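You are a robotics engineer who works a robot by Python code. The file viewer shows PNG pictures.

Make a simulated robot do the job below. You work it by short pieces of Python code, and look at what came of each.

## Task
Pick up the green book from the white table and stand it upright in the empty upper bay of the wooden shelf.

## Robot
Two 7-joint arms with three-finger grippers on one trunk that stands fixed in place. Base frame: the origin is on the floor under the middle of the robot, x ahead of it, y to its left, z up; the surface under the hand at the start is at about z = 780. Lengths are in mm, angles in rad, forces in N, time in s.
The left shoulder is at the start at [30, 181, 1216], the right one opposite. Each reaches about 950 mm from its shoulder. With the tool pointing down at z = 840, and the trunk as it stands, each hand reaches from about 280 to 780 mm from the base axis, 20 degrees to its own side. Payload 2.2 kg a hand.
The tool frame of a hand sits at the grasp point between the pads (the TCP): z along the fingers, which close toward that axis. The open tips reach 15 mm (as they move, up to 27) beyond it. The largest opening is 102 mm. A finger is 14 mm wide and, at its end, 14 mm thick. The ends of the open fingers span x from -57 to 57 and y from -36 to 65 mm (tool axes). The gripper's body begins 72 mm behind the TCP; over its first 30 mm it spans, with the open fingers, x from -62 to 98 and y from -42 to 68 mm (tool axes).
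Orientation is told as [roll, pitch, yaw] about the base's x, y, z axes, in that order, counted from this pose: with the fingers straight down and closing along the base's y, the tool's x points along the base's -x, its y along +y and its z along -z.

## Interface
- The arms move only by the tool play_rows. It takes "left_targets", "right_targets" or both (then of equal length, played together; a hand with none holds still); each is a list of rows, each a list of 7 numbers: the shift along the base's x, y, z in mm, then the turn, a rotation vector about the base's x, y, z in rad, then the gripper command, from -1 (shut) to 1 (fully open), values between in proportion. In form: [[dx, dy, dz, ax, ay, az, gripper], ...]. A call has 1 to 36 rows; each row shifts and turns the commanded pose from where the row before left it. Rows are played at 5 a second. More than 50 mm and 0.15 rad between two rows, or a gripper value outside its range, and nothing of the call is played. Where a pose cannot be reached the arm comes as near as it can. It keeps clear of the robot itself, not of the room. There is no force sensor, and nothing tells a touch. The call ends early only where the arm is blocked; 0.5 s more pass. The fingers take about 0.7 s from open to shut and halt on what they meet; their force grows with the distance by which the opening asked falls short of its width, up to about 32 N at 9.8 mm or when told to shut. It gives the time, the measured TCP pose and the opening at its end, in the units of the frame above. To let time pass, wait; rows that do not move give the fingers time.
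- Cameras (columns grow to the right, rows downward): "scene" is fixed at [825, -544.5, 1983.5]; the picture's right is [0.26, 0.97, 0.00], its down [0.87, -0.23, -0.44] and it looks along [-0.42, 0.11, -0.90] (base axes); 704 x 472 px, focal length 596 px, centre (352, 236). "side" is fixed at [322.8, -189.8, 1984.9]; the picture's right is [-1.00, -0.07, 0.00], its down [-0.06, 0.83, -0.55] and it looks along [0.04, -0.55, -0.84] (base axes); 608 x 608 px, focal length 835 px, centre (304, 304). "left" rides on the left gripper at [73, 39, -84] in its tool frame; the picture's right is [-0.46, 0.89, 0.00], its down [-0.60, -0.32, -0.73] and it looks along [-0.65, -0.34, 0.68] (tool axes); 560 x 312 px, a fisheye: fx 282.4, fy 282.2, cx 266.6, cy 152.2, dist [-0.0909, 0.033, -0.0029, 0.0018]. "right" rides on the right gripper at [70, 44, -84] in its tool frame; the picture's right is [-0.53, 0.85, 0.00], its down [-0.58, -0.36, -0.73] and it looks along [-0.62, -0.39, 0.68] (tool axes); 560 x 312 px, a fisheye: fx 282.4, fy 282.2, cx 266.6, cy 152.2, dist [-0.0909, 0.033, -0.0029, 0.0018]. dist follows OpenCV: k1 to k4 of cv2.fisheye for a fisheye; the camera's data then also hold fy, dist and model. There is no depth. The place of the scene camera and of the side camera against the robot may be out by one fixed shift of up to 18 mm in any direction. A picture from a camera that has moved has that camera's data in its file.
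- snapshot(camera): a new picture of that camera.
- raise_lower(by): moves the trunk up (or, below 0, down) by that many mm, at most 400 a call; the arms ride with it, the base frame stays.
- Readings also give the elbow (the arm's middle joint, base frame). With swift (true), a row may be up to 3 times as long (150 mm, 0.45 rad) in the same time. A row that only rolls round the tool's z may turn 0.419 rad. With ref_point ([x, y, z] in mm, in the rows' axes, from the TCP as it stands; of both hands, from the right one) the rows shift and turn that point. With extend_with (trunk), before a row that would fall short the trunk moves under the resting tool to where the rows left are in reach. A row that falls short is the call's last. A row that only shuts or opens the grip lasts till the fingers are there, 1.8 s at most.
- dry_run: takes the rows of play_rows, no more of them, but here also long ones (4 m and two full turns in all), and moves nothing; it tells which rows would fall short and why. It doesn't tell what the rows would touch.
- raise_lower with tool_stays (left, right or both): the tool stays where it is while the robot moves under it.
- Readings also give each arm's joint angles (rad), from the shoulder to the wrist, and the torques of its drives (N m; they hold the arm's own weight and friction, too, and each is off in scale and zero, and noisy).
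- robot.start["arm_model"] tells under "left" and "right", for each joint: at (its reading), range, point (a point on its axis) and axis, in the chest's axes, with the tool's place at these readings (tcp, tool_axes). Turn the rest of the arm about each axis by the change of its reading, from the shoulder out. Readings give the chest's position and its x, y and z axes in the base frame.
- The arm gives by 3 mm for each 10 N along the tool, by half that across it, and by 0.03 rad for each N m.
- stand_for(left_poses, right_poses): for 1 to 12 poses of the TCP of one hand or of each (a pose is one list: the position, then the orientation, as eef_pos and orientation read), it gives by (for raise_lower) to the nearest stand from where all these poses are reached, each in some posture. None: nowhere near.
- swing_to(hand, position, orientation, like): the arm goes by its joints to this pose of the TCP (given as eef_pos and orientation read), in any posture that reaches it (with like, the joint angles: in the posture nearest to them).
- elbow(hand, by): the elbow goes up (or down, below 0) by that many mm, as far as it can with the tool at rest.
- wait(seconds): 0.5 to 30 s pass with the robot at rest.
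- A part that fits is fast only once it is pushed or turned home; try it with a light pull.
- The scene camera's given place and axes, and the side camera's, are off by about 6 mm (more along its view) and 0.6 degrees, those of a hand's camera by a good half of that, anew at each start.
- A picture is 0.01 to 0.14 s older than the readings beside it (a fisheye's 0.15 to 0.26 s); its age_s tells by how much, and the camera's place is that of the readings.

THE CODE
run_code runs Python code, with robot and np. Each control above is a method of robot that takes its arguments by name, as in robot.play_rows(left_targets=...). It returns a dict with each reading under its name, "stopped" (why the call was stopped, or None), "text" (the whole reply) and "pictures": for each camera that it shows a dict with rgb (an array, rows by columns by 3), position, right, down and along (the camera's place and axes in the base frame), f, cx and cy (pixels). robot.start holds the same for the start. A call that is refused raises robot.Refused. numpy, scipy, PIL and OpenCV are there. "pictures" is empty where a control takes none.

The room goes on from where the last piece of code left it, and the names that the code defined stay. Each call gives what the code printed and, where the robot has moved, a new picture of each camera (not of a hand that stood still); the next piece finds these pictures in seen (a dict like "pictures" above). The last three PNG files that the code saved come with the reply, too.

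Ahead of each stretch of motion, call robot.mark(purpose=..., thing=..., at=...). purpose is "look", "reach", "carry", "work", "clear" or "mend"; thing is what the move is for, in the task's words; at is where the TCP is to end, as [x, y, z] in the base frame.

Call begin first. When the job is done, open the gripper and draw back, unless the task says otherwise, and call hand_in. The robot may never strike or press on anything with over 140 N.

Request:
begin()

```text
The code runs in /workdir/runs/start0.
time: 0.0
left_eef_pos: [491.6, -61.5, 1309.9]
left_orientation: [0.003, 0.002, 0.0]
left_grip_width: 100.2
left_joint angles: [-0.632, 0.525, 0.059, 1.307, -0.283, 1.464, 0.693]
left_joint torques: [-5.58, -16.11, -13.15, -11.92, -0.04, -0.04, -0.04]
left_elbow: [215.9, 154.5, 1538.7]
right_eef_pos: [165.3, -589.0, 1262.4]
right_orientation: [0.002, 0.002, 0.0]
right_grip_width: 99.5
right_joint angles: [1.133, -0.293, 0.211, 1.676, -0.154, 1.23, -1.105]
right_joint torques: [-0.37, -13.44, -11.85, -8.15, 0.03, -0.06, -0.01]
right_elbow: [17.3, -283.5, 1572.4]
trunk travel left (down, up): [-300.0, 240.0]
chest position: [2.6, -2.2, 1214.8]
chest axes: [[1.0, 0.0002, -0.0019], [-0.0002, 1.0, 0.0017], [0.0019, -0.0017, 1.0]]
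at 0 s; pictures: scene, right, left, side
```

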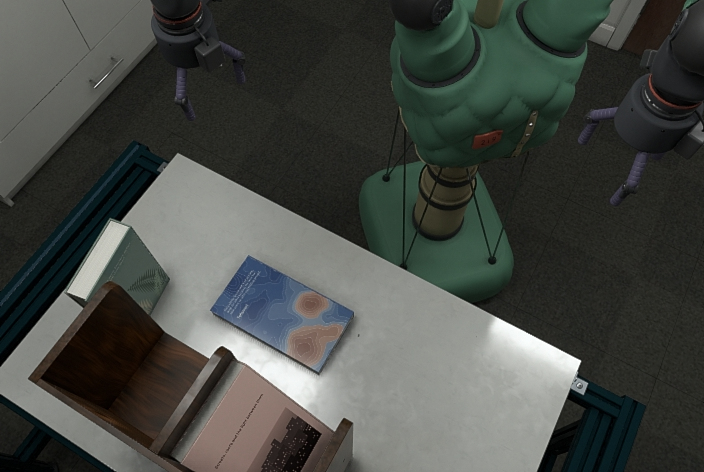

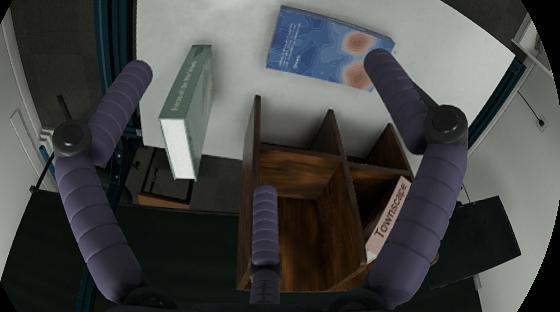

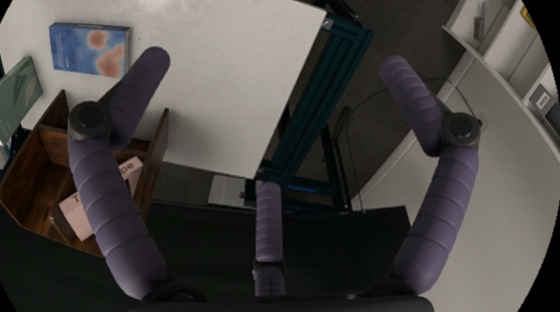

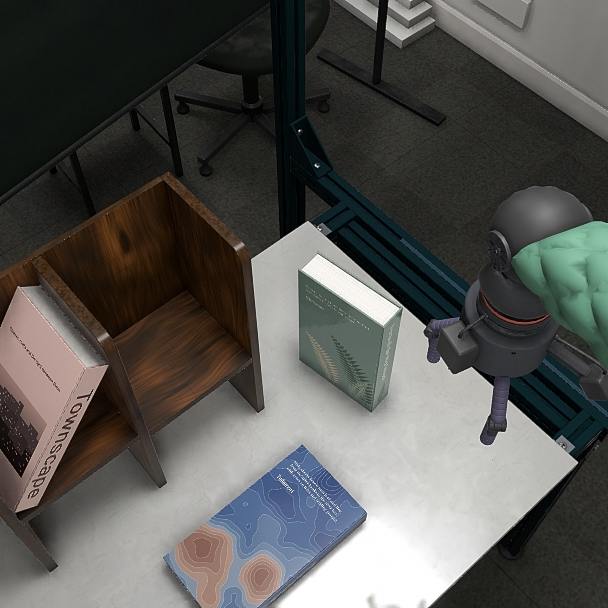

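```python
from PIL import Image
import cv2, os
print(os.getcwd())
S=robot.start
print(S.keys())
for k,p in S['pictures'].items():
    print(k,{a:(b if a!='rgb' else b.shape) for a,b in p.items()})
    Image.fromarray(p['rgb']).save(f'start_{k}.png')
print(S['arm_model'])
def crop(p,box,s,name,g=1.0):
    im=p['rgb'] if isinstance(p,dict) else p
    x0,y0,x1,y1=box
    c=im[y0:y1,x0:x1]
    c=(255*(c/255.)**g).astype(np.uint8)
    c=cv2.resize(c,None,fx=s,fy=s,interpolation=cv2.INTER_CUBIC)
    c=np.ascontiguousarray(c)
    step=20 if s>=3 else 50
    for x in range((x0//step+1)*step,x1,step):
        X=int((x-x0+0.5)*s); cv2.line(c,(X,0),(X,8),(255,255,0),1); cv2.putText(c,str(x),(X-12,20),0,0.4,(255,255,0),1)
    for y in range((y0//step+1)*step,y1,step):
        Y=int((y-y0+0.5)*s); cv2.line(c,(0,Y),(8,Y),(255,255,0),1); cv2.putText(c,str(y),(10,Y+4),0,0.4,(255,255,0),1)
    Image.fromarray(c).save(name)
P0=S['pictures']
crop(P0['side'],(260,200,460,440),5,'a.png',0.7)
crop(P0['scene'],(0,190,260,472),4,'b.png',0.6)
crop(P0['right'],(130,0,450,312),4,'c.png',0.7)
```

```text
/workdir/runs/start0
dict_keys(['stopped', 'text', 'time', 'left_eef_pos', 'left_orientation', 'left_grip_width', 'left_joint angles', 'left_joint torques', 'left_elbow', 'right_eef_pos', 'right_orientation', 'right_grip_width', 'right_joint angles', 'right_joint torques', 'right_elbow', 'trunk travel left (down, up)', 'chest position', 'chest axes', 'pictures', 'arm_model'])
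scene {'position': array([ 825. , -544.5, 1983.5]), 'right': array([0.2552, 0.9669, 0.    ]), 'down': array([ 0.869 , -0.2294, -0.4384]), 'along': array([-0.4239,  0.1119, -0.8988]), 'f': 595.9, 'cx': 352.0, 'cy': 236.0, 'age_s': 0.036, 'rgb': (472, 704, 3)}
right {'position': array([  96.6, -544.8, 1347.1]), 'right': array([0.5331, 0.846 , 0.0011]), 'down': array([ 0.5773, -0.3646,  0.7307]), 'along': array([ 0.6186, -0.3889, -0.6828]), 'f': 282.4, 'cx': 266.6, 'cy': 152.2, 'fy': 282.2, 'dist': array([-0.0909,  0.033 , -0.0029,  0.0018]), 'model': 'fisheye', 'age_s': 0.236, 'rgb': (312, 560, 3)}
left {'position': array([ 419. ,  -22.1, 1394.9]), 'right': array([0.4646, 0.8855, 0.0011]), 'down': array([ 0.6042, -0.3178,  0.7308]), 'along': array([ 0.6474, -0.3388, -0.6826]), 'f': 282.4, 'cx': 266.6, 'cy': 152.2, 'fy': 282.2, 'dist': array([-0.0909,  0.033 , -0.0029,  0.0018]), 'model': 'fisheye', 'age_s': 0.209, 'rgb': (312, 560, 3)}
side {'position': array([ 322.8, -189.8, 1984.9]), 'right': array([-0.9978, -0.0665,  0.    ]), 'down': array([-0.0556,  0.8348, -0.5477]), 'along': array([ 0.0364, -0.5465, -0.8367]), 'f': 835.2, 'cx': 304.0, 'cy': 304.0, 'age_s': 0.026, 'rgb': (608, 608, 3)}
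{'left': {'at': [-0.63216, 0.52534, 0.06021, 1.30795, -0.28205, 1.46363, 0.69307], 'range': [[-2.25147, 2.25147], [-1.46608, 2.05949], [-0.45379, 1.65806], [0.03491, 2.56563], [-2.86234, 2.86234], [-2.00713, 2.00713], [-3.00197, 3.00197]], 'point': [[27.9, 125.6, -156.2], [27.6, 183.3, 1.1], [103.0, 187.0, 172.4], [211.8, 158.5, 326.8], [306.1, 94.0, 351.8], [485.9, -55.3, 327.5], [486.1, -55.5, 257.5]], 'axis': [[-0.0018, 0.3445, 0.9388], [0.5914, 0.7574, -0.2768], [0.5914, 0.7574, -0.2768], [0.5914, 0.7574, -0.2768], [-0.7653, 0.6353, 0.1033], [0.6388, 0.7694, 0.0001], [-0.003, 0.0023, 1.0]], 'slides': [False, False, False, False, False, False, False], 'tcp': [486.6, -55.9, 99.0], 'tool_axes': [[-1.0, -0.0002, -0.003], [-0.0002, 1.0, -0.0023], [0.003, -0.0023, -1.0]]}, 'right': {'at': [1.13324, -0.29322, 0.21171, 1.67639, -0.15429, 1.23011, -1.10514], 'range': [[-2.25147, 2.25147], [-1.46608, 2.05949], [-0.45379, 1.65806], [0.03491, 2.56563], [-2.86234, 2.86234], [-2.00713, 2.00713], [-3.00197, 3.00197]], 'point': [[27.9, -122.0, -155.7], [27.6, -179.2, 1.7], [4.3, -194.3, 186.8], [13.6, -278.4, 358.1], [60.8, -385.3, 357.0], [160.5, -583.4, 279.2], [160.7, -583.6, 209.2]], 'axis': [[0.0018, 0.3413, -0.94], [0.9056, 0.3982, 0.1464], [0.9056, 0.3982, 0.1464], [0.9056, 0.3982, 0.1464], [0.4242, -0.8429, -0.331], [0.8935, 0.4491, 0.0014], [0.0028, -0.0024, -1.0]], 'slides': [False, False, False, False, False, False, False], 'tcp': [161.2, -584.0, 50.7], 'tool_axes': [[-1.0, 0.0, -0.0028], [0.0, 1.0, -0.0024], [0.0028, -0.0024, -1.0]]}}
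at 0 s; pictures: a.png, b.png, c.png
```

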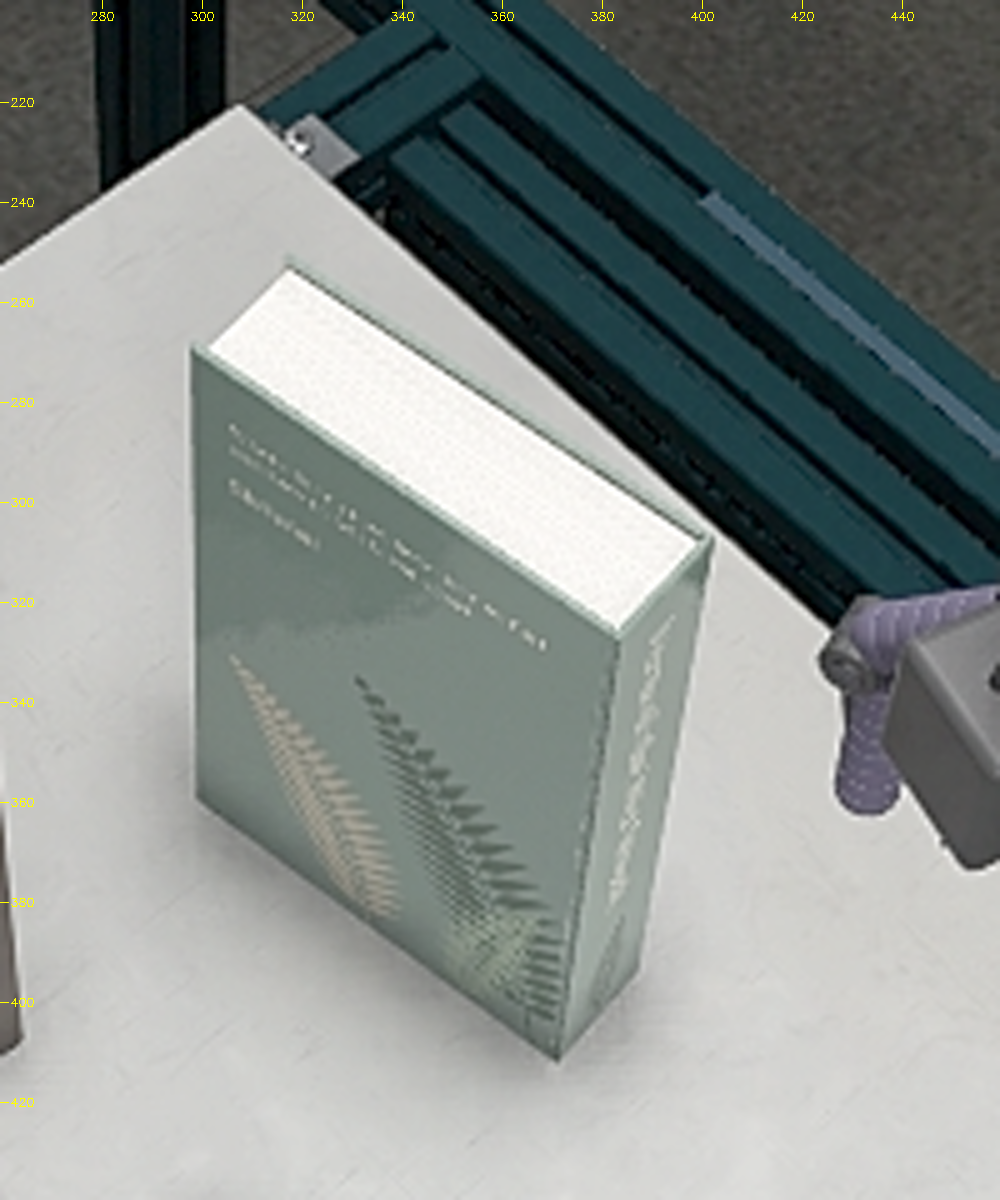

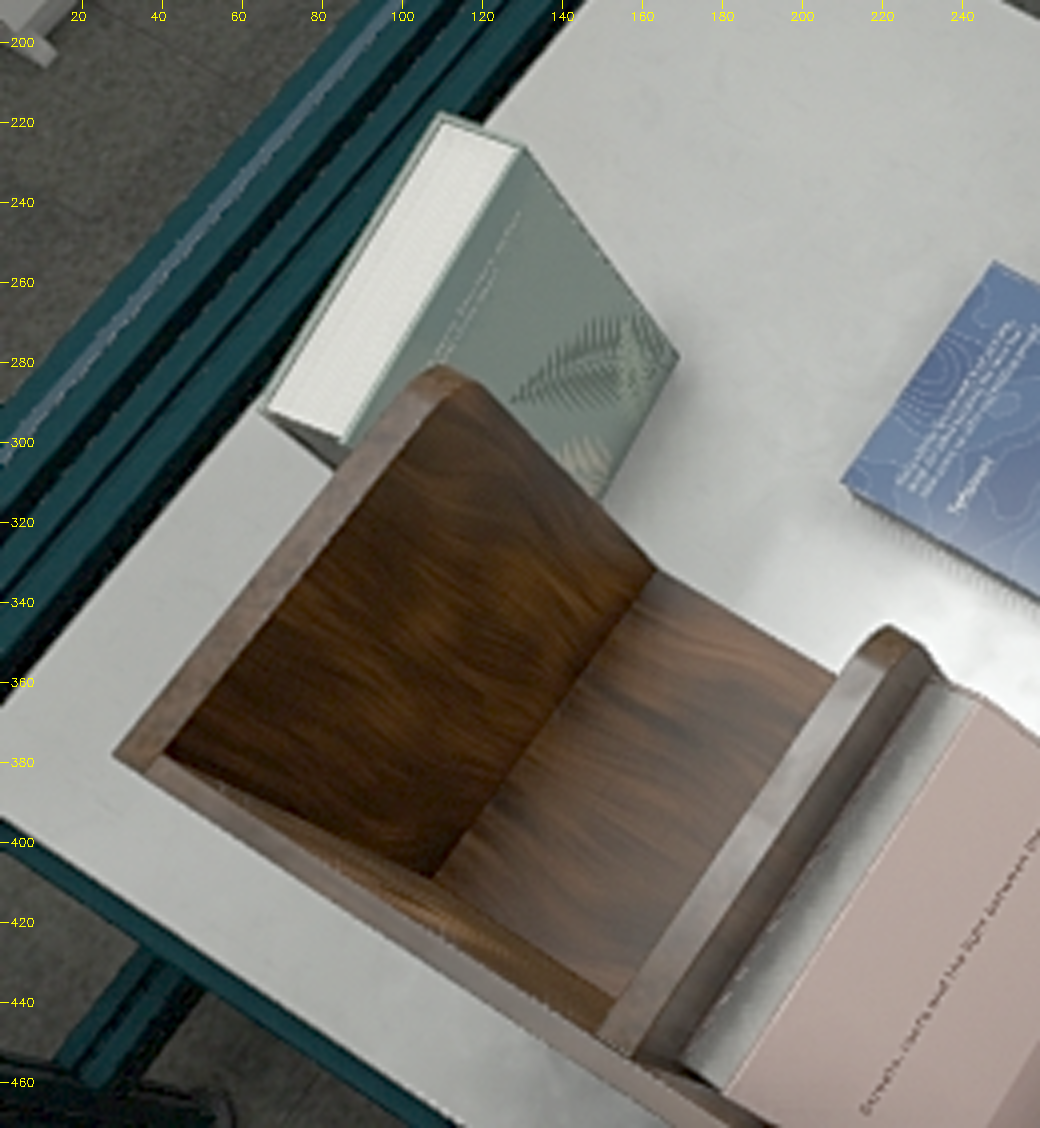

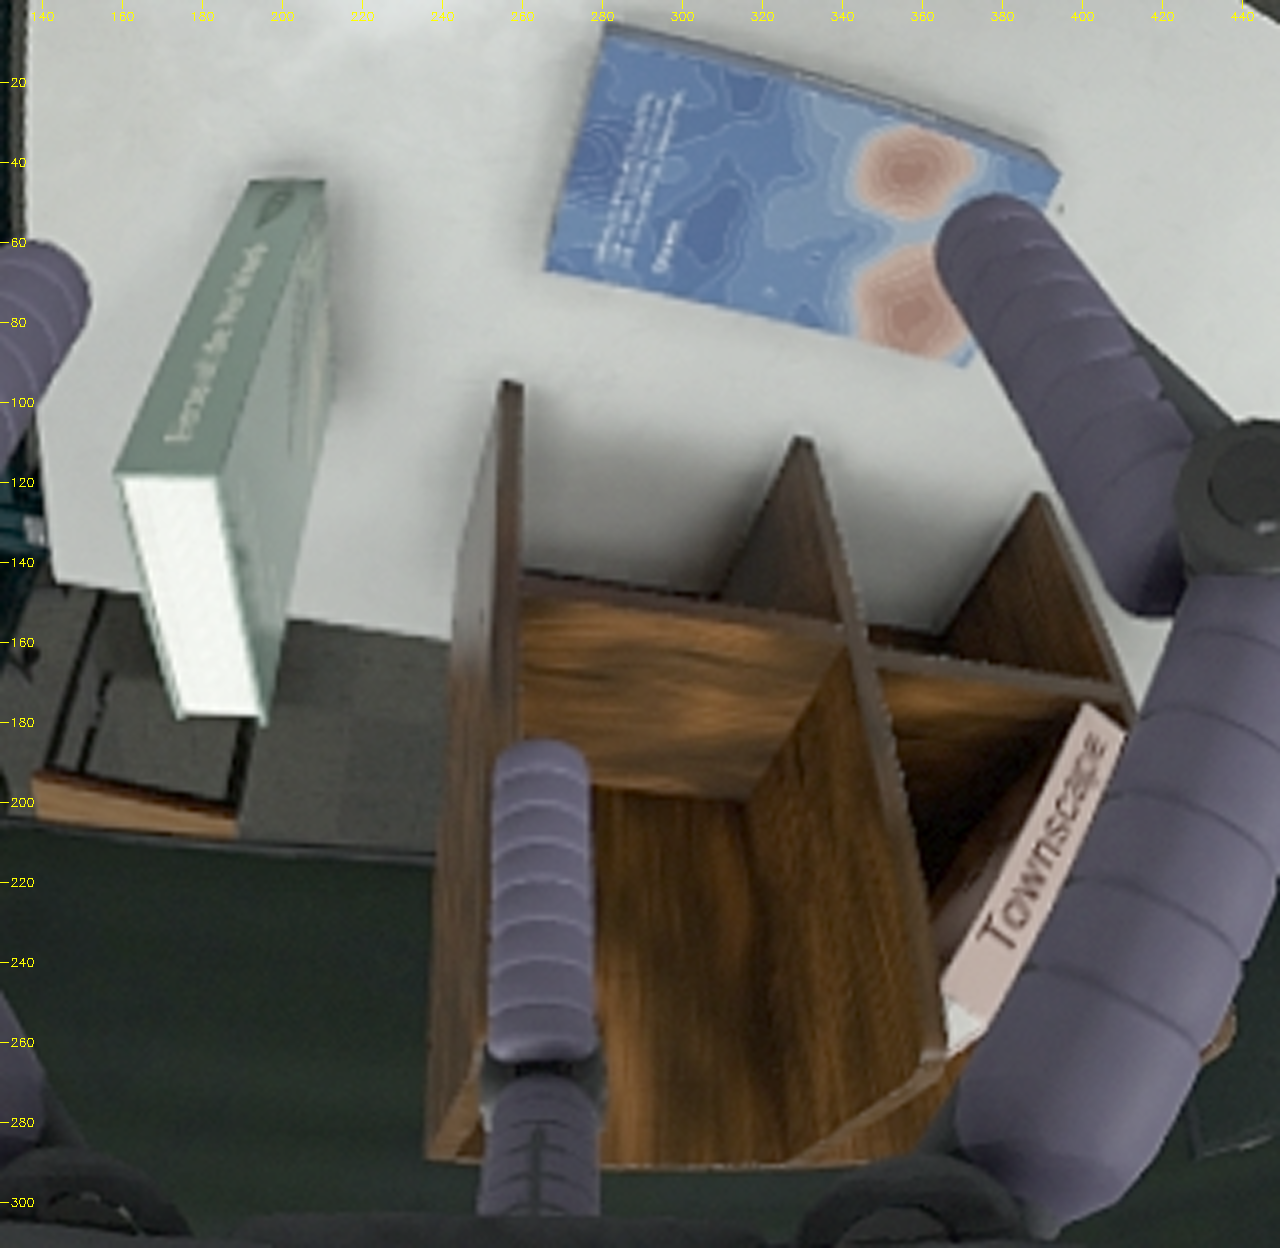

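```python
crop(P0['side'],(0,150,290,450),4,'a.png',0.6)
crop(P0['side'],(0,400,400,608),3,'b.png',0.6)
crop(P0['left'],(0,0,340,280),4,'c.png',0.6)
```

```text
at 0 s; pictures: a.png, b.png, c.png
```

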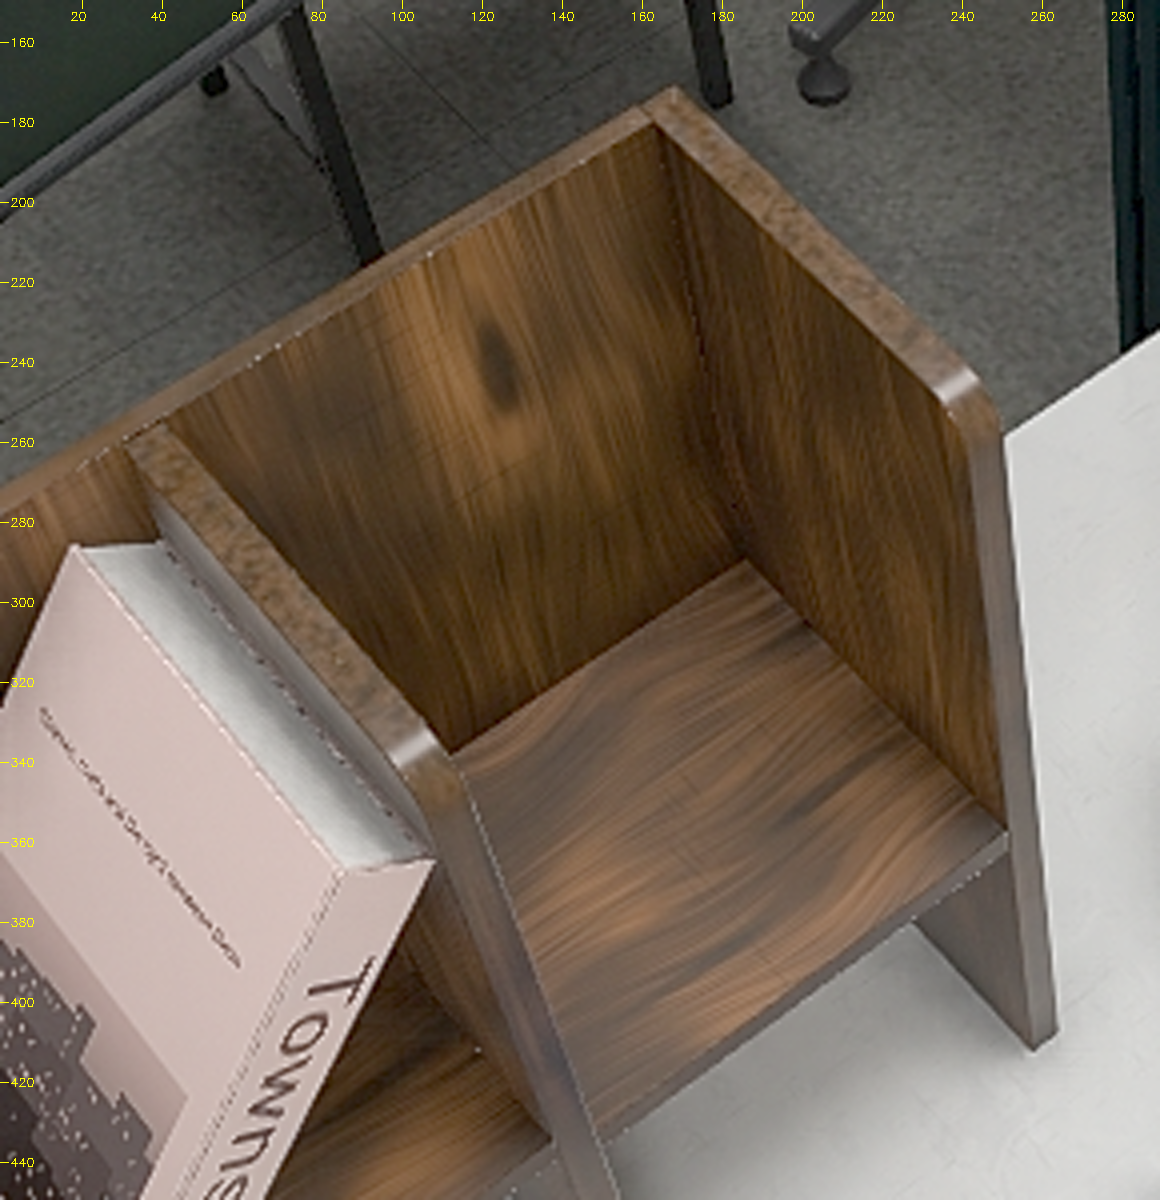

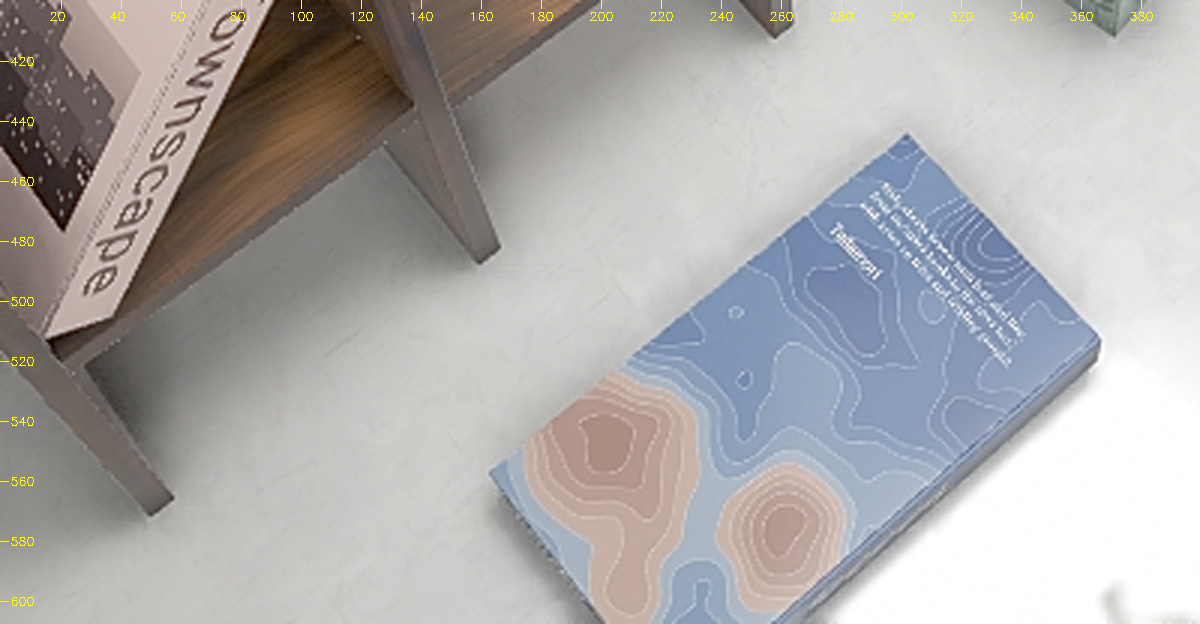

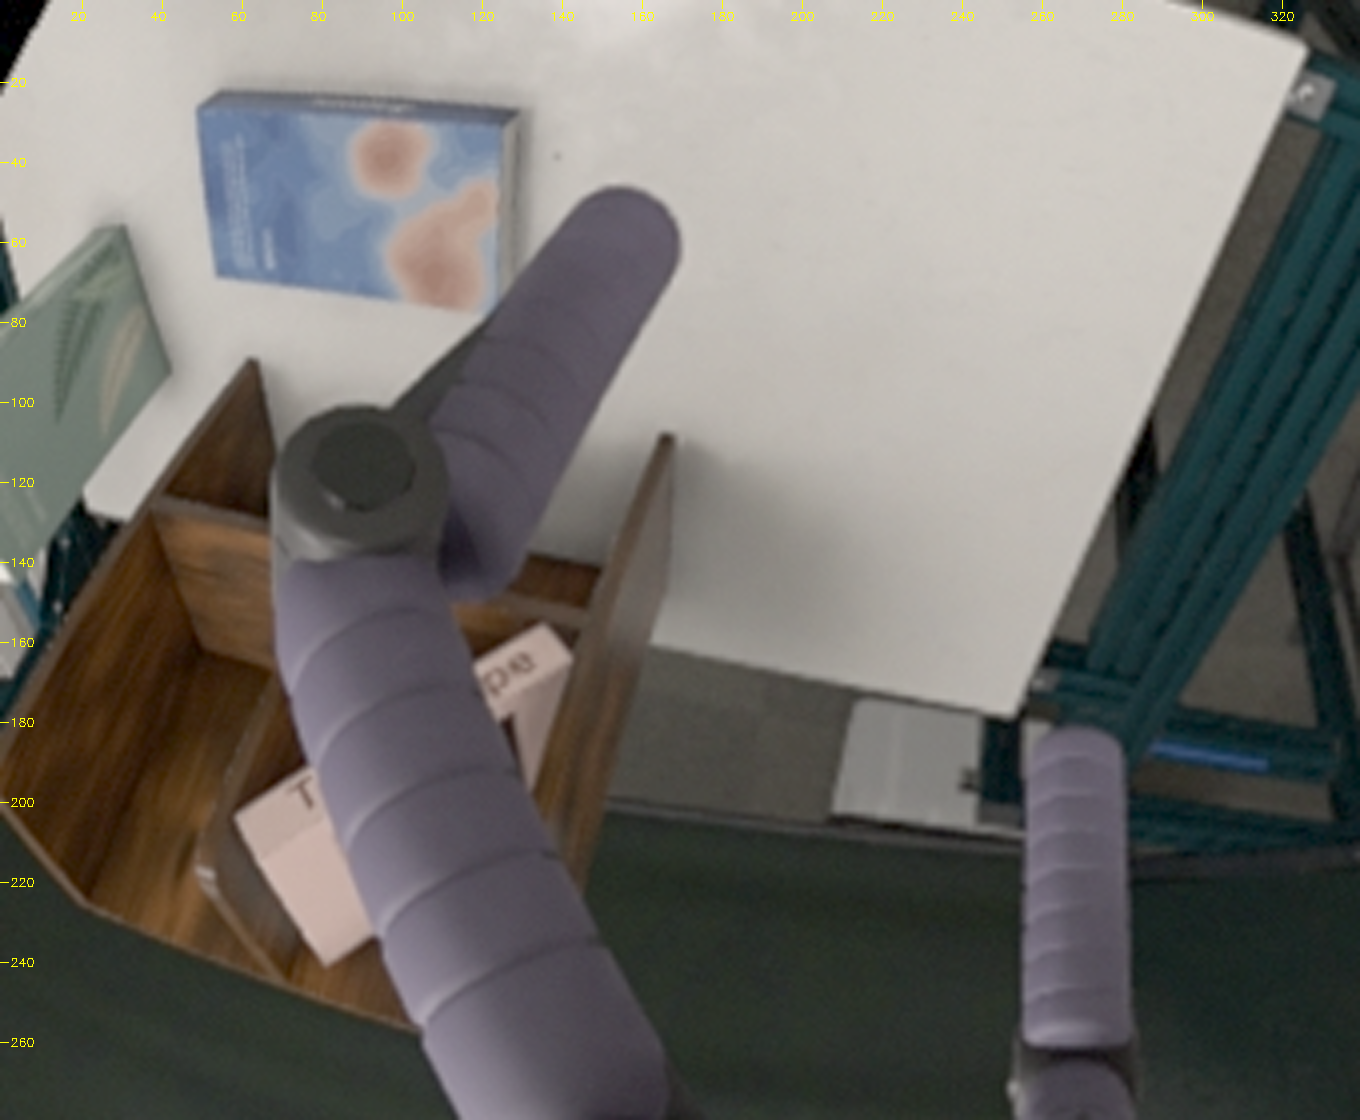

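```python
from scipy.optimize import least_squares
from scipy.spatial.transform import Rotation as Rot
np.set_printoptions(precision=2,suppress=True,linewidth=160)
def camR(p):
    M=np.array([p['right'],p['down'],p['along']]).T
    u,s,vt=np.linalg.svd(M); return u@vt
def proj(p,X,corr=None):
    R=camR(p); t=np.array(p['position'],float)
    if corr is not None:
        t=t+R@corr[:3]; R=R@Rot.from_rotvec(corr[3:6]).as_matrix()
    x=(np.atleast_2d(X)-t)@R
    if p.get('model')=='fisheye':
        r=np.hypot(x[:,0],x[:,1]); th=np.arctan2(r,x[:,2]); k=p['dist']
        td=th*(1+k[0]*th**2+k[1]*th**4+k[2]*th**6+k[3]*th**8)
        return np.c_[p['cx']+p['f']*td*x[:,0]/r,p['cy']+p['fy']*td*x[:,1]/r]
    return np.c_[p['cx']+p['f']*x[:,0]/x[:,2],p['cy']+p['f']*x[:,1]/x[:,2]]
obs={
'side':{'tfL':(297.9,268.9),'tfR':(317.5,251.3),'tnL':(383.3,326.9),'tnR':(402.5,307.3),'bfL':(298.9,359.3),'bnL':(371.1,411.9),'bnR':(387.5,393.7),
 'bto':(168.3,171),'bti':(163.8,180.5),'fbr':(186.3,289.3),'ffr':(251.3,357.3),'ro':(264,407.3),'ri':(258,412.3),'btd':(39.5,254.5),'dr':(166.2,481.8),'dl':(159.2,487.5),'li':(57.2,565.2),'lo':(50.2,571.5),
 'B1':(301.8,443.8),'B2':(366.2,512.2),'B3':(162.5,556.5),'T1':(307.5,220.3),'T2':(578,461)},
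'scene':{'tnR':(109.5,217.5),'tnL':(131,226.3),'tfR':(64.3,292),'tfL':(85.5,301.5),'bnL':(169.5,278.5),
 'bto':(27.8,377.8),'bti':(40.5,377.5),'fbr':(107.5,408.5),'ffr':(163.3,331.8),'btd':(148.5,447.8),'B2':(248,254.8),'B1':(210.3,309.8),'B3':(318.5,372),'B4':(354,312),'T2':(178,153),'T3':(581,362)},
'right':{'tnR':(158,117.5),'tnL':(184.5,118),'tfR':(173.5,179.5),'tfL':(196.3,181),'bnR':(191.8,44.8),'bnL':(211,44.5),
 'ro':(254.8,94.5),'ri':(260,95),'dr':(328,108.8),'dl':(332.8,109.3),'li':(387.3,122.5),'fbd':(316.5,200),'bto':(235.8,289.5),'B2':(280.3,8.5),'B1':(265.3,67),'B3':(370.8,91.3),'B4':(394.8,43),'T1':(143.5,145)},
'left':{'bnL':(30.5,56),'bfL':(42.5,92.5),'B2':(48.8,26.5),'B1':(53.5,68.5),'B4':(125.3,31),'T3':(326.5,11.3),'ri':(64.3,90),'lo':(168,108.5),'li':(164.5,108)}}
names=['zt','bx','by','bth','bw','bt','bh','sx','sy','sth','sd','sw','st','sf','sh','sb','sw2','zb']
free=['B1','B2','B3','B4','T1','T2','T3']
def model(v):
    d=dict(zip(names,v)); P={}
    u=np.array([np.cos(d['bth']),np.sin(d['bth']),0]); l=np.array([-u[1],u[0],0]); z=np.array([0,0,1.])
    o=np.array([d['bx'],d['by'],d['zt']])
    for a,h in(('t',d['bh']),('b',0)):
        for b,w in(('n',0),('f',d['bw'])):
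            for c,t in(('L',.5),('R',-.5)):
                P[a+b+c]=o+h*z+w*u+t*d['bt']*l
    u=np.array([np.cos(d['sth']),np.sin(d['sth']),0]); l=np.array([-u[1],u[0],0]); o=np.array([d['sx'],d['sy'],d['zt']])
    f=lambda a,b,c:o+a*u+b*l+c*z
    D,W,T,F,H,Bk,W2=d['sd'],d['sw'],d['st'],d['sf'],d['sh'],d['sb'],d['sw2']
    P.update(ri=f(0,0,0),ro=f(0,-T,0),dr=f(0,W,0),dl=f(0,W+T,0),li=f(0,W+T+W2,0),lo=f(0,W+2*T+W2,0),ffr=f(0,0,F),fbr=f(D,0,F),fbd=f(D,W,F),bti=f(D,0,H),bto=f(D+Bk,-T,H),btd=f(D,W,H))
    for i,n in enumerate(free):
        P[n]=np.array([v[len(names)+2*i],v[len(names)+2*i+1],d['zt']+(d['zb'] if n[0]=='B' else 0)])
    return P
cams=['scene','side','right','left']
nm=len(names)+2*len(free)
def res(x):
    P=model(x[:nm]); r=[]; sh=x[-3:]
    for i,c in enumerate(cams):
        co=x[nm+6*i:nm+6*i+6]
        ks=list(obs[c]); X=np.array([P[k] for k in ks])
        if i<2: X=X-sh
        r+=list(((proj(P0[c],X,co)-np.array([obs[c][k] for k in ks]))/0.7).ravel())
        s=1 if i<2 else .55
        r+=list(co/(s*np.array([4,4,7,.007,.007,.007])))
    r+=list(sh/8)
    return np.array(r)
x0=np.r_[[780,250,-780,-.7,150,38,230,420,-770,-.5,180,170,14,150,380,10,170,25],[350,-700,270,-620,520,-520,420,-460,350,-1100,0,-800,600,-100],np.zeros(27)]
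sol=least_squares(res,x0,loss='soft_l1',x_scale='jac')
x=sol.x; cov=np.linalg.inv(sol.jac.T@sol.jac); sd=np.sqrt(np.diag(cov))
for n,a,b in zip(names,x,sd): print(n,round(a,3),round(b,3))
print(x[nm:-3].reshape(4,6)*[1,1,1,57,57,57],x[-3:])
P=model(x[:nm])
for i,c in enumerate(cams):
    ks=list(obs[c]); X=np.array([P[k] for k in ks])-(x[-3:] if i<2 else 0)
    e=proj(P0[c],X,x[nm+6*i:nm+6*i+6])-np.array([obs[c][k] for k in ks])
    print(c,{k:tuple(np.round(a,1).tolist()) for k,a in zip(ks,e)})
for k in P: print(k,P[k])
```

```text
zt 774.923 5.522
bx 239.783 2.999
by -802.747 4.145
bth -0.625 0.006
bw 152.117 1.257
bt 43.371 0.804
bh 258.427 2.366
sx 434.965 3.333
sy -771.267 4.133
sth -0.782 0.004
sd 155.727 1.35
sw 180.343 1.409
st 13.456 0.585
sf 179.652 2.298
sh 424.213 3.638
sb 8.916 0.875
sw2 180.059 1.647
zb 29.821 1.783
[[ 4.45 -0.35 -1.26 -0.3   0.38  0.12]
 [ 2.24 -1.77 -0.44  0.22 -0.3  -0.31]
 [ 0.12 -0.47  2.14 -0.02  0.26  0.18]
 [-0.34  0.5   0.29  0.01 -0.08  0.17]] [-6.29  9.15  9.41]
scene {'tnR': (0.6, 0.6), 'tnL': (0.1, -0.6), 'tfR': (-0.6, 0.0), 'tfL': (0.3, -0.9), 'bnL': (0.4, 0.2), 'bto': (0.1, -0.0), 'bti': (-0.2, -0.5), 'fbr': (0.0, 0.3), 'ffr': (0.8, -0.3), 'btd': (0.0, 0.5), 'B2': (-0.0, 0.5), 'B1': (-0.4, 0.2), 'B3': (-0.5, 0.3), 'B4': (0.1, 0.2), 'T2': (-0.5, -0.3), 'T3': (0.0, -0.4)}
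side {'tfL': (-0.1, 0.0), 'tfR': (-0.3, -1.1), 'tnL': (0.1, 0.6), 'tnR': (-0.1, -0.3), 'bfL': (0.0, -0.1), 'bnL': (-0.2, 0.1), 'bnR': (-0.5, -0.1), 'bto': (-0.1, -0.2), 'bti': (-0.1, -0.5), 'fbr': (0.3, -0.1), 'ffr': (0.1, -0.5), 'ro': (-0.1, 0.0), 'ri': (-0.6, -0.1), 'btd': (0.5, 0.4), 'dr': (0.2, 0.2), 'dl': (-0.0, 0.0), 'li': (0.6, 0.0), 'lo': (-0.4, -0.1), 'B1': (0.3, 0.5), 'B2': (0.4, 0.0), 'B3': (0.2, 0.6), 'T1': (0.0, 0.0), 'T2': (-0.2, 0.3)}
right {'tnR': (-0.5, 0.2), 'tnL': (-0.5, -0.0), 'tfR': (0.6, -0.5), 'tfL': (-0.5, -0.6), 'bnR': (0.2, -0.0), 'bnL': (-0.3, -0.1), 'ro': (0.2, 0.2), 'ri': (0.3, 0.6), 'dr': (0.0, -0.1), 'dl': (-0.2, 0.4), 'li': (0.2, 0.1), 'fbd': (-0.0, -0.3), 'bto': (0.2, -0.3), 'B2': (0.4, 0.2), 'B1': (0.1, 0.2), 'B3': (-0.1, 0.3), 'B4': (0.1, -0.3), 'T1': (0.0, 0.1)}
left {'bnL': (0.4, -0.5), 'bfL': (0.2, 0.1), 'B2': (-0.7, 0.0), 'B1': (-0.2, 0.3), 'B4': (-0.2, 0.2), 'T3': (0.0, 0.6), 'ri': (-0.0, -0.6), 'lo': (0.5, 0.0), 'li': (-0.2, -0.3)}
tnL [ 252.48 -785.17 1033.35]
tnR [ 227.09 -820.33 1033.35]
tfL [ 375.8  -874.22 1033.35]
tfR [ 350.41 -909.38 1033.35]
bnL [ 252.48 -785.17  774.92]
bnR [ 227.09 -820.33  774.92]
bfL [ 375.8  -874.22  774.92]
bfR [ 350.41 -909.38  774.92]
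ri [ 434.96 -771.27  774.92]
ro [ 425.48 -780.81  774.92]
dr [ 562.07 -643.33  774.92]
dl [ 571.56 -633.79  774.92]
li [ 698.47 -506.06  774.92]
lo [ 707.95 -496.51  774.92]
ffr [ 434.96 -771.27  954.57]
fbr [ 545.44 -881.03  954.57]
fbd [ 672.54 -753.09  954.57]
bti [ 545.44 -881.03 1199.14]
bto [ 542.28 -896.86 1199.14]
btd [ 672.54 -753.09 1199.14]
B1 [ 357.84 -707.69  804.74]
B2 [ 255.38 -607.57  804.74]
B3 [ 542.73 -520.43  804.74]
B4 [ 440.22 -418.04  804.74]
T1 [  382.78 -1173.45   774.92]
T2 [ -71.34 -723.98  774.92]
T3 [654.78   9.79 774.92]
at 0 s; pictures: none, as the robot has not moved
```

```python
from scipy.spatial.transform import Slerp
from scipy.interpolate import CubicSpline, PchipInterpolator
G=dict(zip(names,x)); X0=x.copy()
R0=np.diag([-1.,1,-1])
def Rtool(o): return Rot.from_euler('xyz',o).as_matrix()@R0
def ul(th): return np.array([np.cos(th),np.sin(th),0]),np.array([-np.sin(th),np.cos(th),0])
Z=np.array([0,0,1.])
def mkrows(p0,o0,ps,os_,gs):
    rows=[]; p=np.array(p0,float); r=Rot.from_euler('xyz',o0)
    for q,o,g in zip(ps,os_,gs):
        r2=Rot.from_euler('xyz',o)
        rows.append([*(np.array(q)-p).tolist(),*(r2*r.inv()).as_rotvec().tolist(),float(g)]); p=np.array(q,float); r=r2
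    return rows
for tilt,a,b in ((30,60,37),(35,55,37),(40,50,39)):
    t=np.radians(tilt)
    ub,lb=ul(G['bth']); us,ls=ul(G['sth'])
    og=[0,-t,G['bth']]; op=[0,-t,G['sth']]
    pg=np.array([G['bx'],G['by'],G['zt']+G['bh']-b])+a*ub-9.5*lb
    zt=Rtool(og)[:,2]
    so=np.array([G['sx'],G['sy'],G['zt']+G['sf']+G['bh']-b])
    pp=so+a*us+(90-9.5)*ls
    ps=[pg-110*zt,pg,pg+60*Z,pp-185*us+25*Z,pp+20*Z,pp,pp-120*Rtool(op)[:,2]]
    rows=mkrows(S['right_eef_pos'],S['right_orientation'],ps,[og,og,og,op,op,op,op],[1]*7)
    r=robot.dry_run(right_targets=rows)
    print(tilt,pg,pp); print(r['text'])
    print(robot.stand_for(right_poses=[[*map(float,pg),*map(float,og)],[*map(float,pp+20*Z),*map(float,op)]])['text'])
```

```text
30 [ 282.87 -845.57  996.35] [ 534.27 -756.45 1176.  ]
every row is in reach
by: 0.0
35 [ 278.81 -842.65  996.35] [ 530.72 -752.93 1176.  ]
every row is in reach
by: 0.0
40 [ 274.76 -839.72  994.35] [ 527.17 -749.4  1174.  ]
every row is in reach
by: 0.0
at 0 s; pictures: scene, side
```

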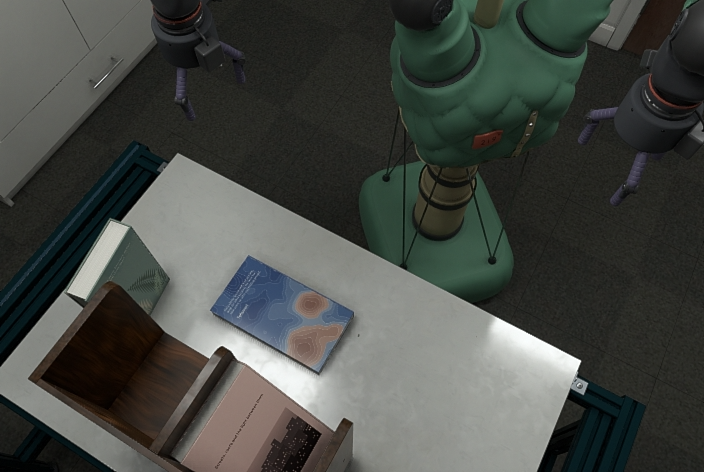

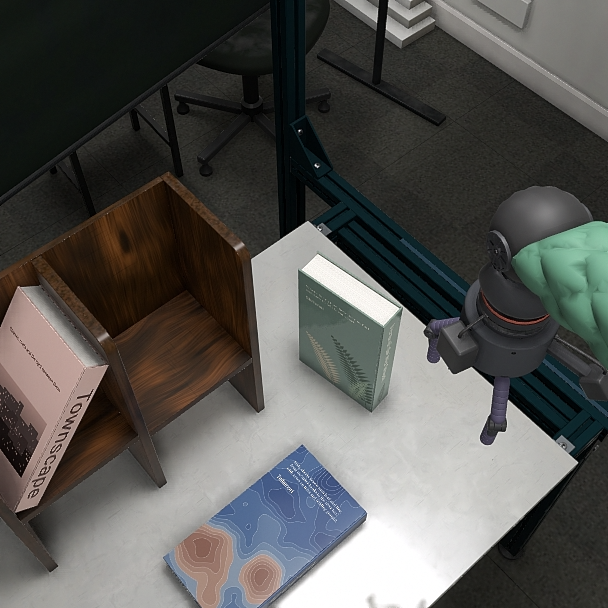

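```python
def smooth_path(pts,ors,n,ease=True,knots=None):
    pts=np.array(pts,float)
    d=np.r_[0,np.cumsum(np.linalg.norm(np.diff(pts,axis=0),axis=1))]
    cs=PchipInterpolator(d,pts); co=PchipInterpolator(d,np.array(ors,float))
    t=np.arange(1,n+1)/n
    s=(0.35*t+0.65*(3*t**2-2*t**3)) if ease else t
    return cs(s*d[-1]),co(s*d[-1])
def chk(rows):
    a=np.array(rows); print(len(rows),'max step',np.linalg.norm(a[:,:3],axis=1).max(),np.linalg.norm(a[:,3:6],axis=1).max())
tilt=np.radians(35); A,B=55,37
ub,lb=ul(G['bth']); og=np.array([0,-tilt,G['bth']])
pg=np.array([G['bx'],G['by'],G['zt']+G['bh']-B])+A*ub-11*lb
zt=Rtool(og)[:,2]
pre=pg-105*zt
p0=np.array(S['right_eef_pos']); o0=np.array(S['right_orientation'])
ps,os_=smooth_path([p0,np.array([190,-745,1165]),pre],[o0,0.75*og,og],10)
rows=mkrows(p0,o0,ps,os_,[1]*10); chk(rows)
print(robot.dry_run(right_targets=rows)['text'])
robot.mark(purpose='reach',thing='green book',at=pre.tolist())
r=robot.play_rows(right_targets=rows); print(r['text'])
cmd_p,cmd_o=pre.copy(),og.copy(); print(cmd_p,cmd_o)
```

```text
10 max step 38.2445473916336 0.13122821647717964
every row is in reach
time: 3.3
left_eef_pos: [491.5, -61.9, 1310.0]
left_orientation: [0.003, 0.002, 0.0]
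left_grip_width: 100.2
left_joint angles: [-0.632, 0.525, 0.059, 1.309, -0.281, 1.464, 0.693]
left_joint torques: [-5.82, -16.48, -13.87, -12.02, -0.01, -0.06, -0.04]
left_elbow: [215.9, 154.5, 1538.7]
right_eef_pos: [226.6, -803.6, 1081.0]
right_orientation: [-0.004, -0.608, -0.621]
right_grip_width: 99.5
right_joint angles: [1.391, 0.164, 0.393, 1.365, 0.744, 0.545, -1.377]
right_joint torques: [0.04, -23.02, -16.03, -7.61, 0.48, -0.17, 0.06]
right_elbow: [59.6, -440.2, 1464.5]
right joints allow a turn about the tool's z of: [4.363, -1.745]
trunk travel left (down, up): [-300.0, 240.0]
chest position: [2.1, -3.3, 1214.1]
chest axes: [[1.0, 0.0, -0.002], [0.0, 1.0, 0.0024], [0.002, -0.0024, 1.0]]
[ 229.11 -808.61 1082.36] [ 0.   -0.61 -0.63]
at 3 s; pictures: scene, right, side
```

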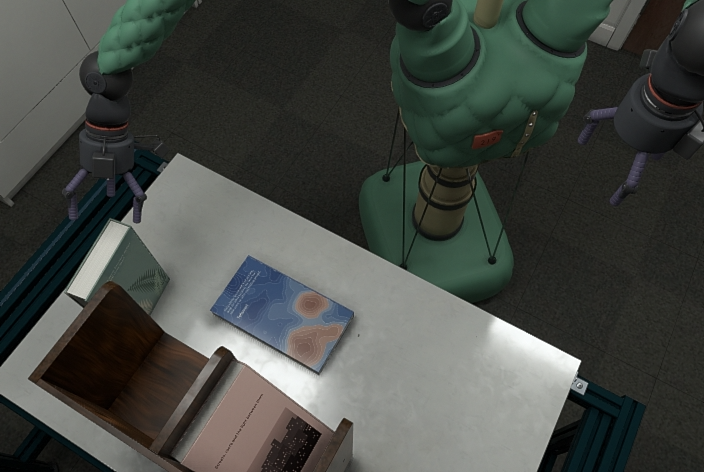

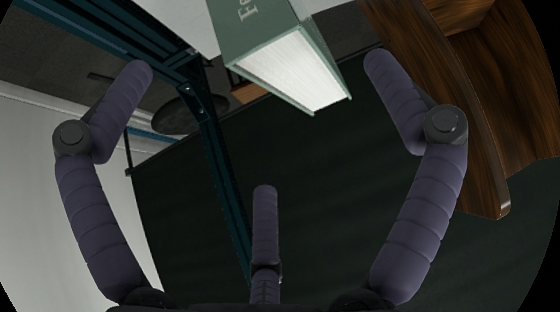

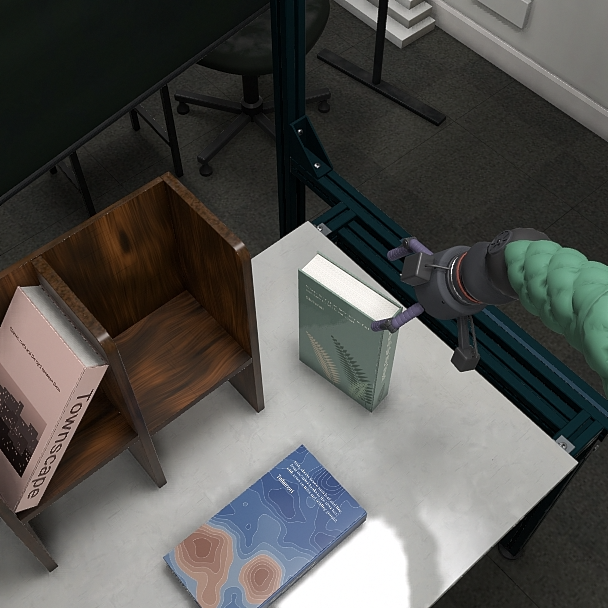

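```python
P1=dict(seen); r1=r
print({a:b for a,b in P1['right'].items() if a!='rgb'})
crop(P1['right'],(200,0,380,130),7,'a.png',0.7)
crop(P1['side'],(340,210,500,390),6,'b.png',0.7)
crop(P1['scene'],(40,120,180,250),8,'c.png',0.7)
co=x[nm+12:nm+18]
for k in('tnL','tnR','tfL','tfR','ffr'): print(k,proj(P1['right'],P[k],co))
```

```text
{'position': array([ 167.9, -707.4, 1111.1]), 'right': array([0.85, 0.43, 0.3 ]), 'down': array([-0.17, -0.33,  0.93]), 'along': array([ 0.5 , -0.84, -0.21]), 'f': 282.4, 'cx': 266.6, 'cy': 152.2, 'fy': 282.2, 'dist': array([-0.09,  0.03, -0.  ,  0.  ]), 'model': 'fisheye', 'age_s': 0.243}
tnL [[296.07  24.33]]
tnR [[222.57  65.29]]
tfL [[349.42  97.75]]
tfR [[310.24 115.14]]
ffr [[410.65 -10.21]]
at 3 s; pictures: a.png, b.png, c.png
```

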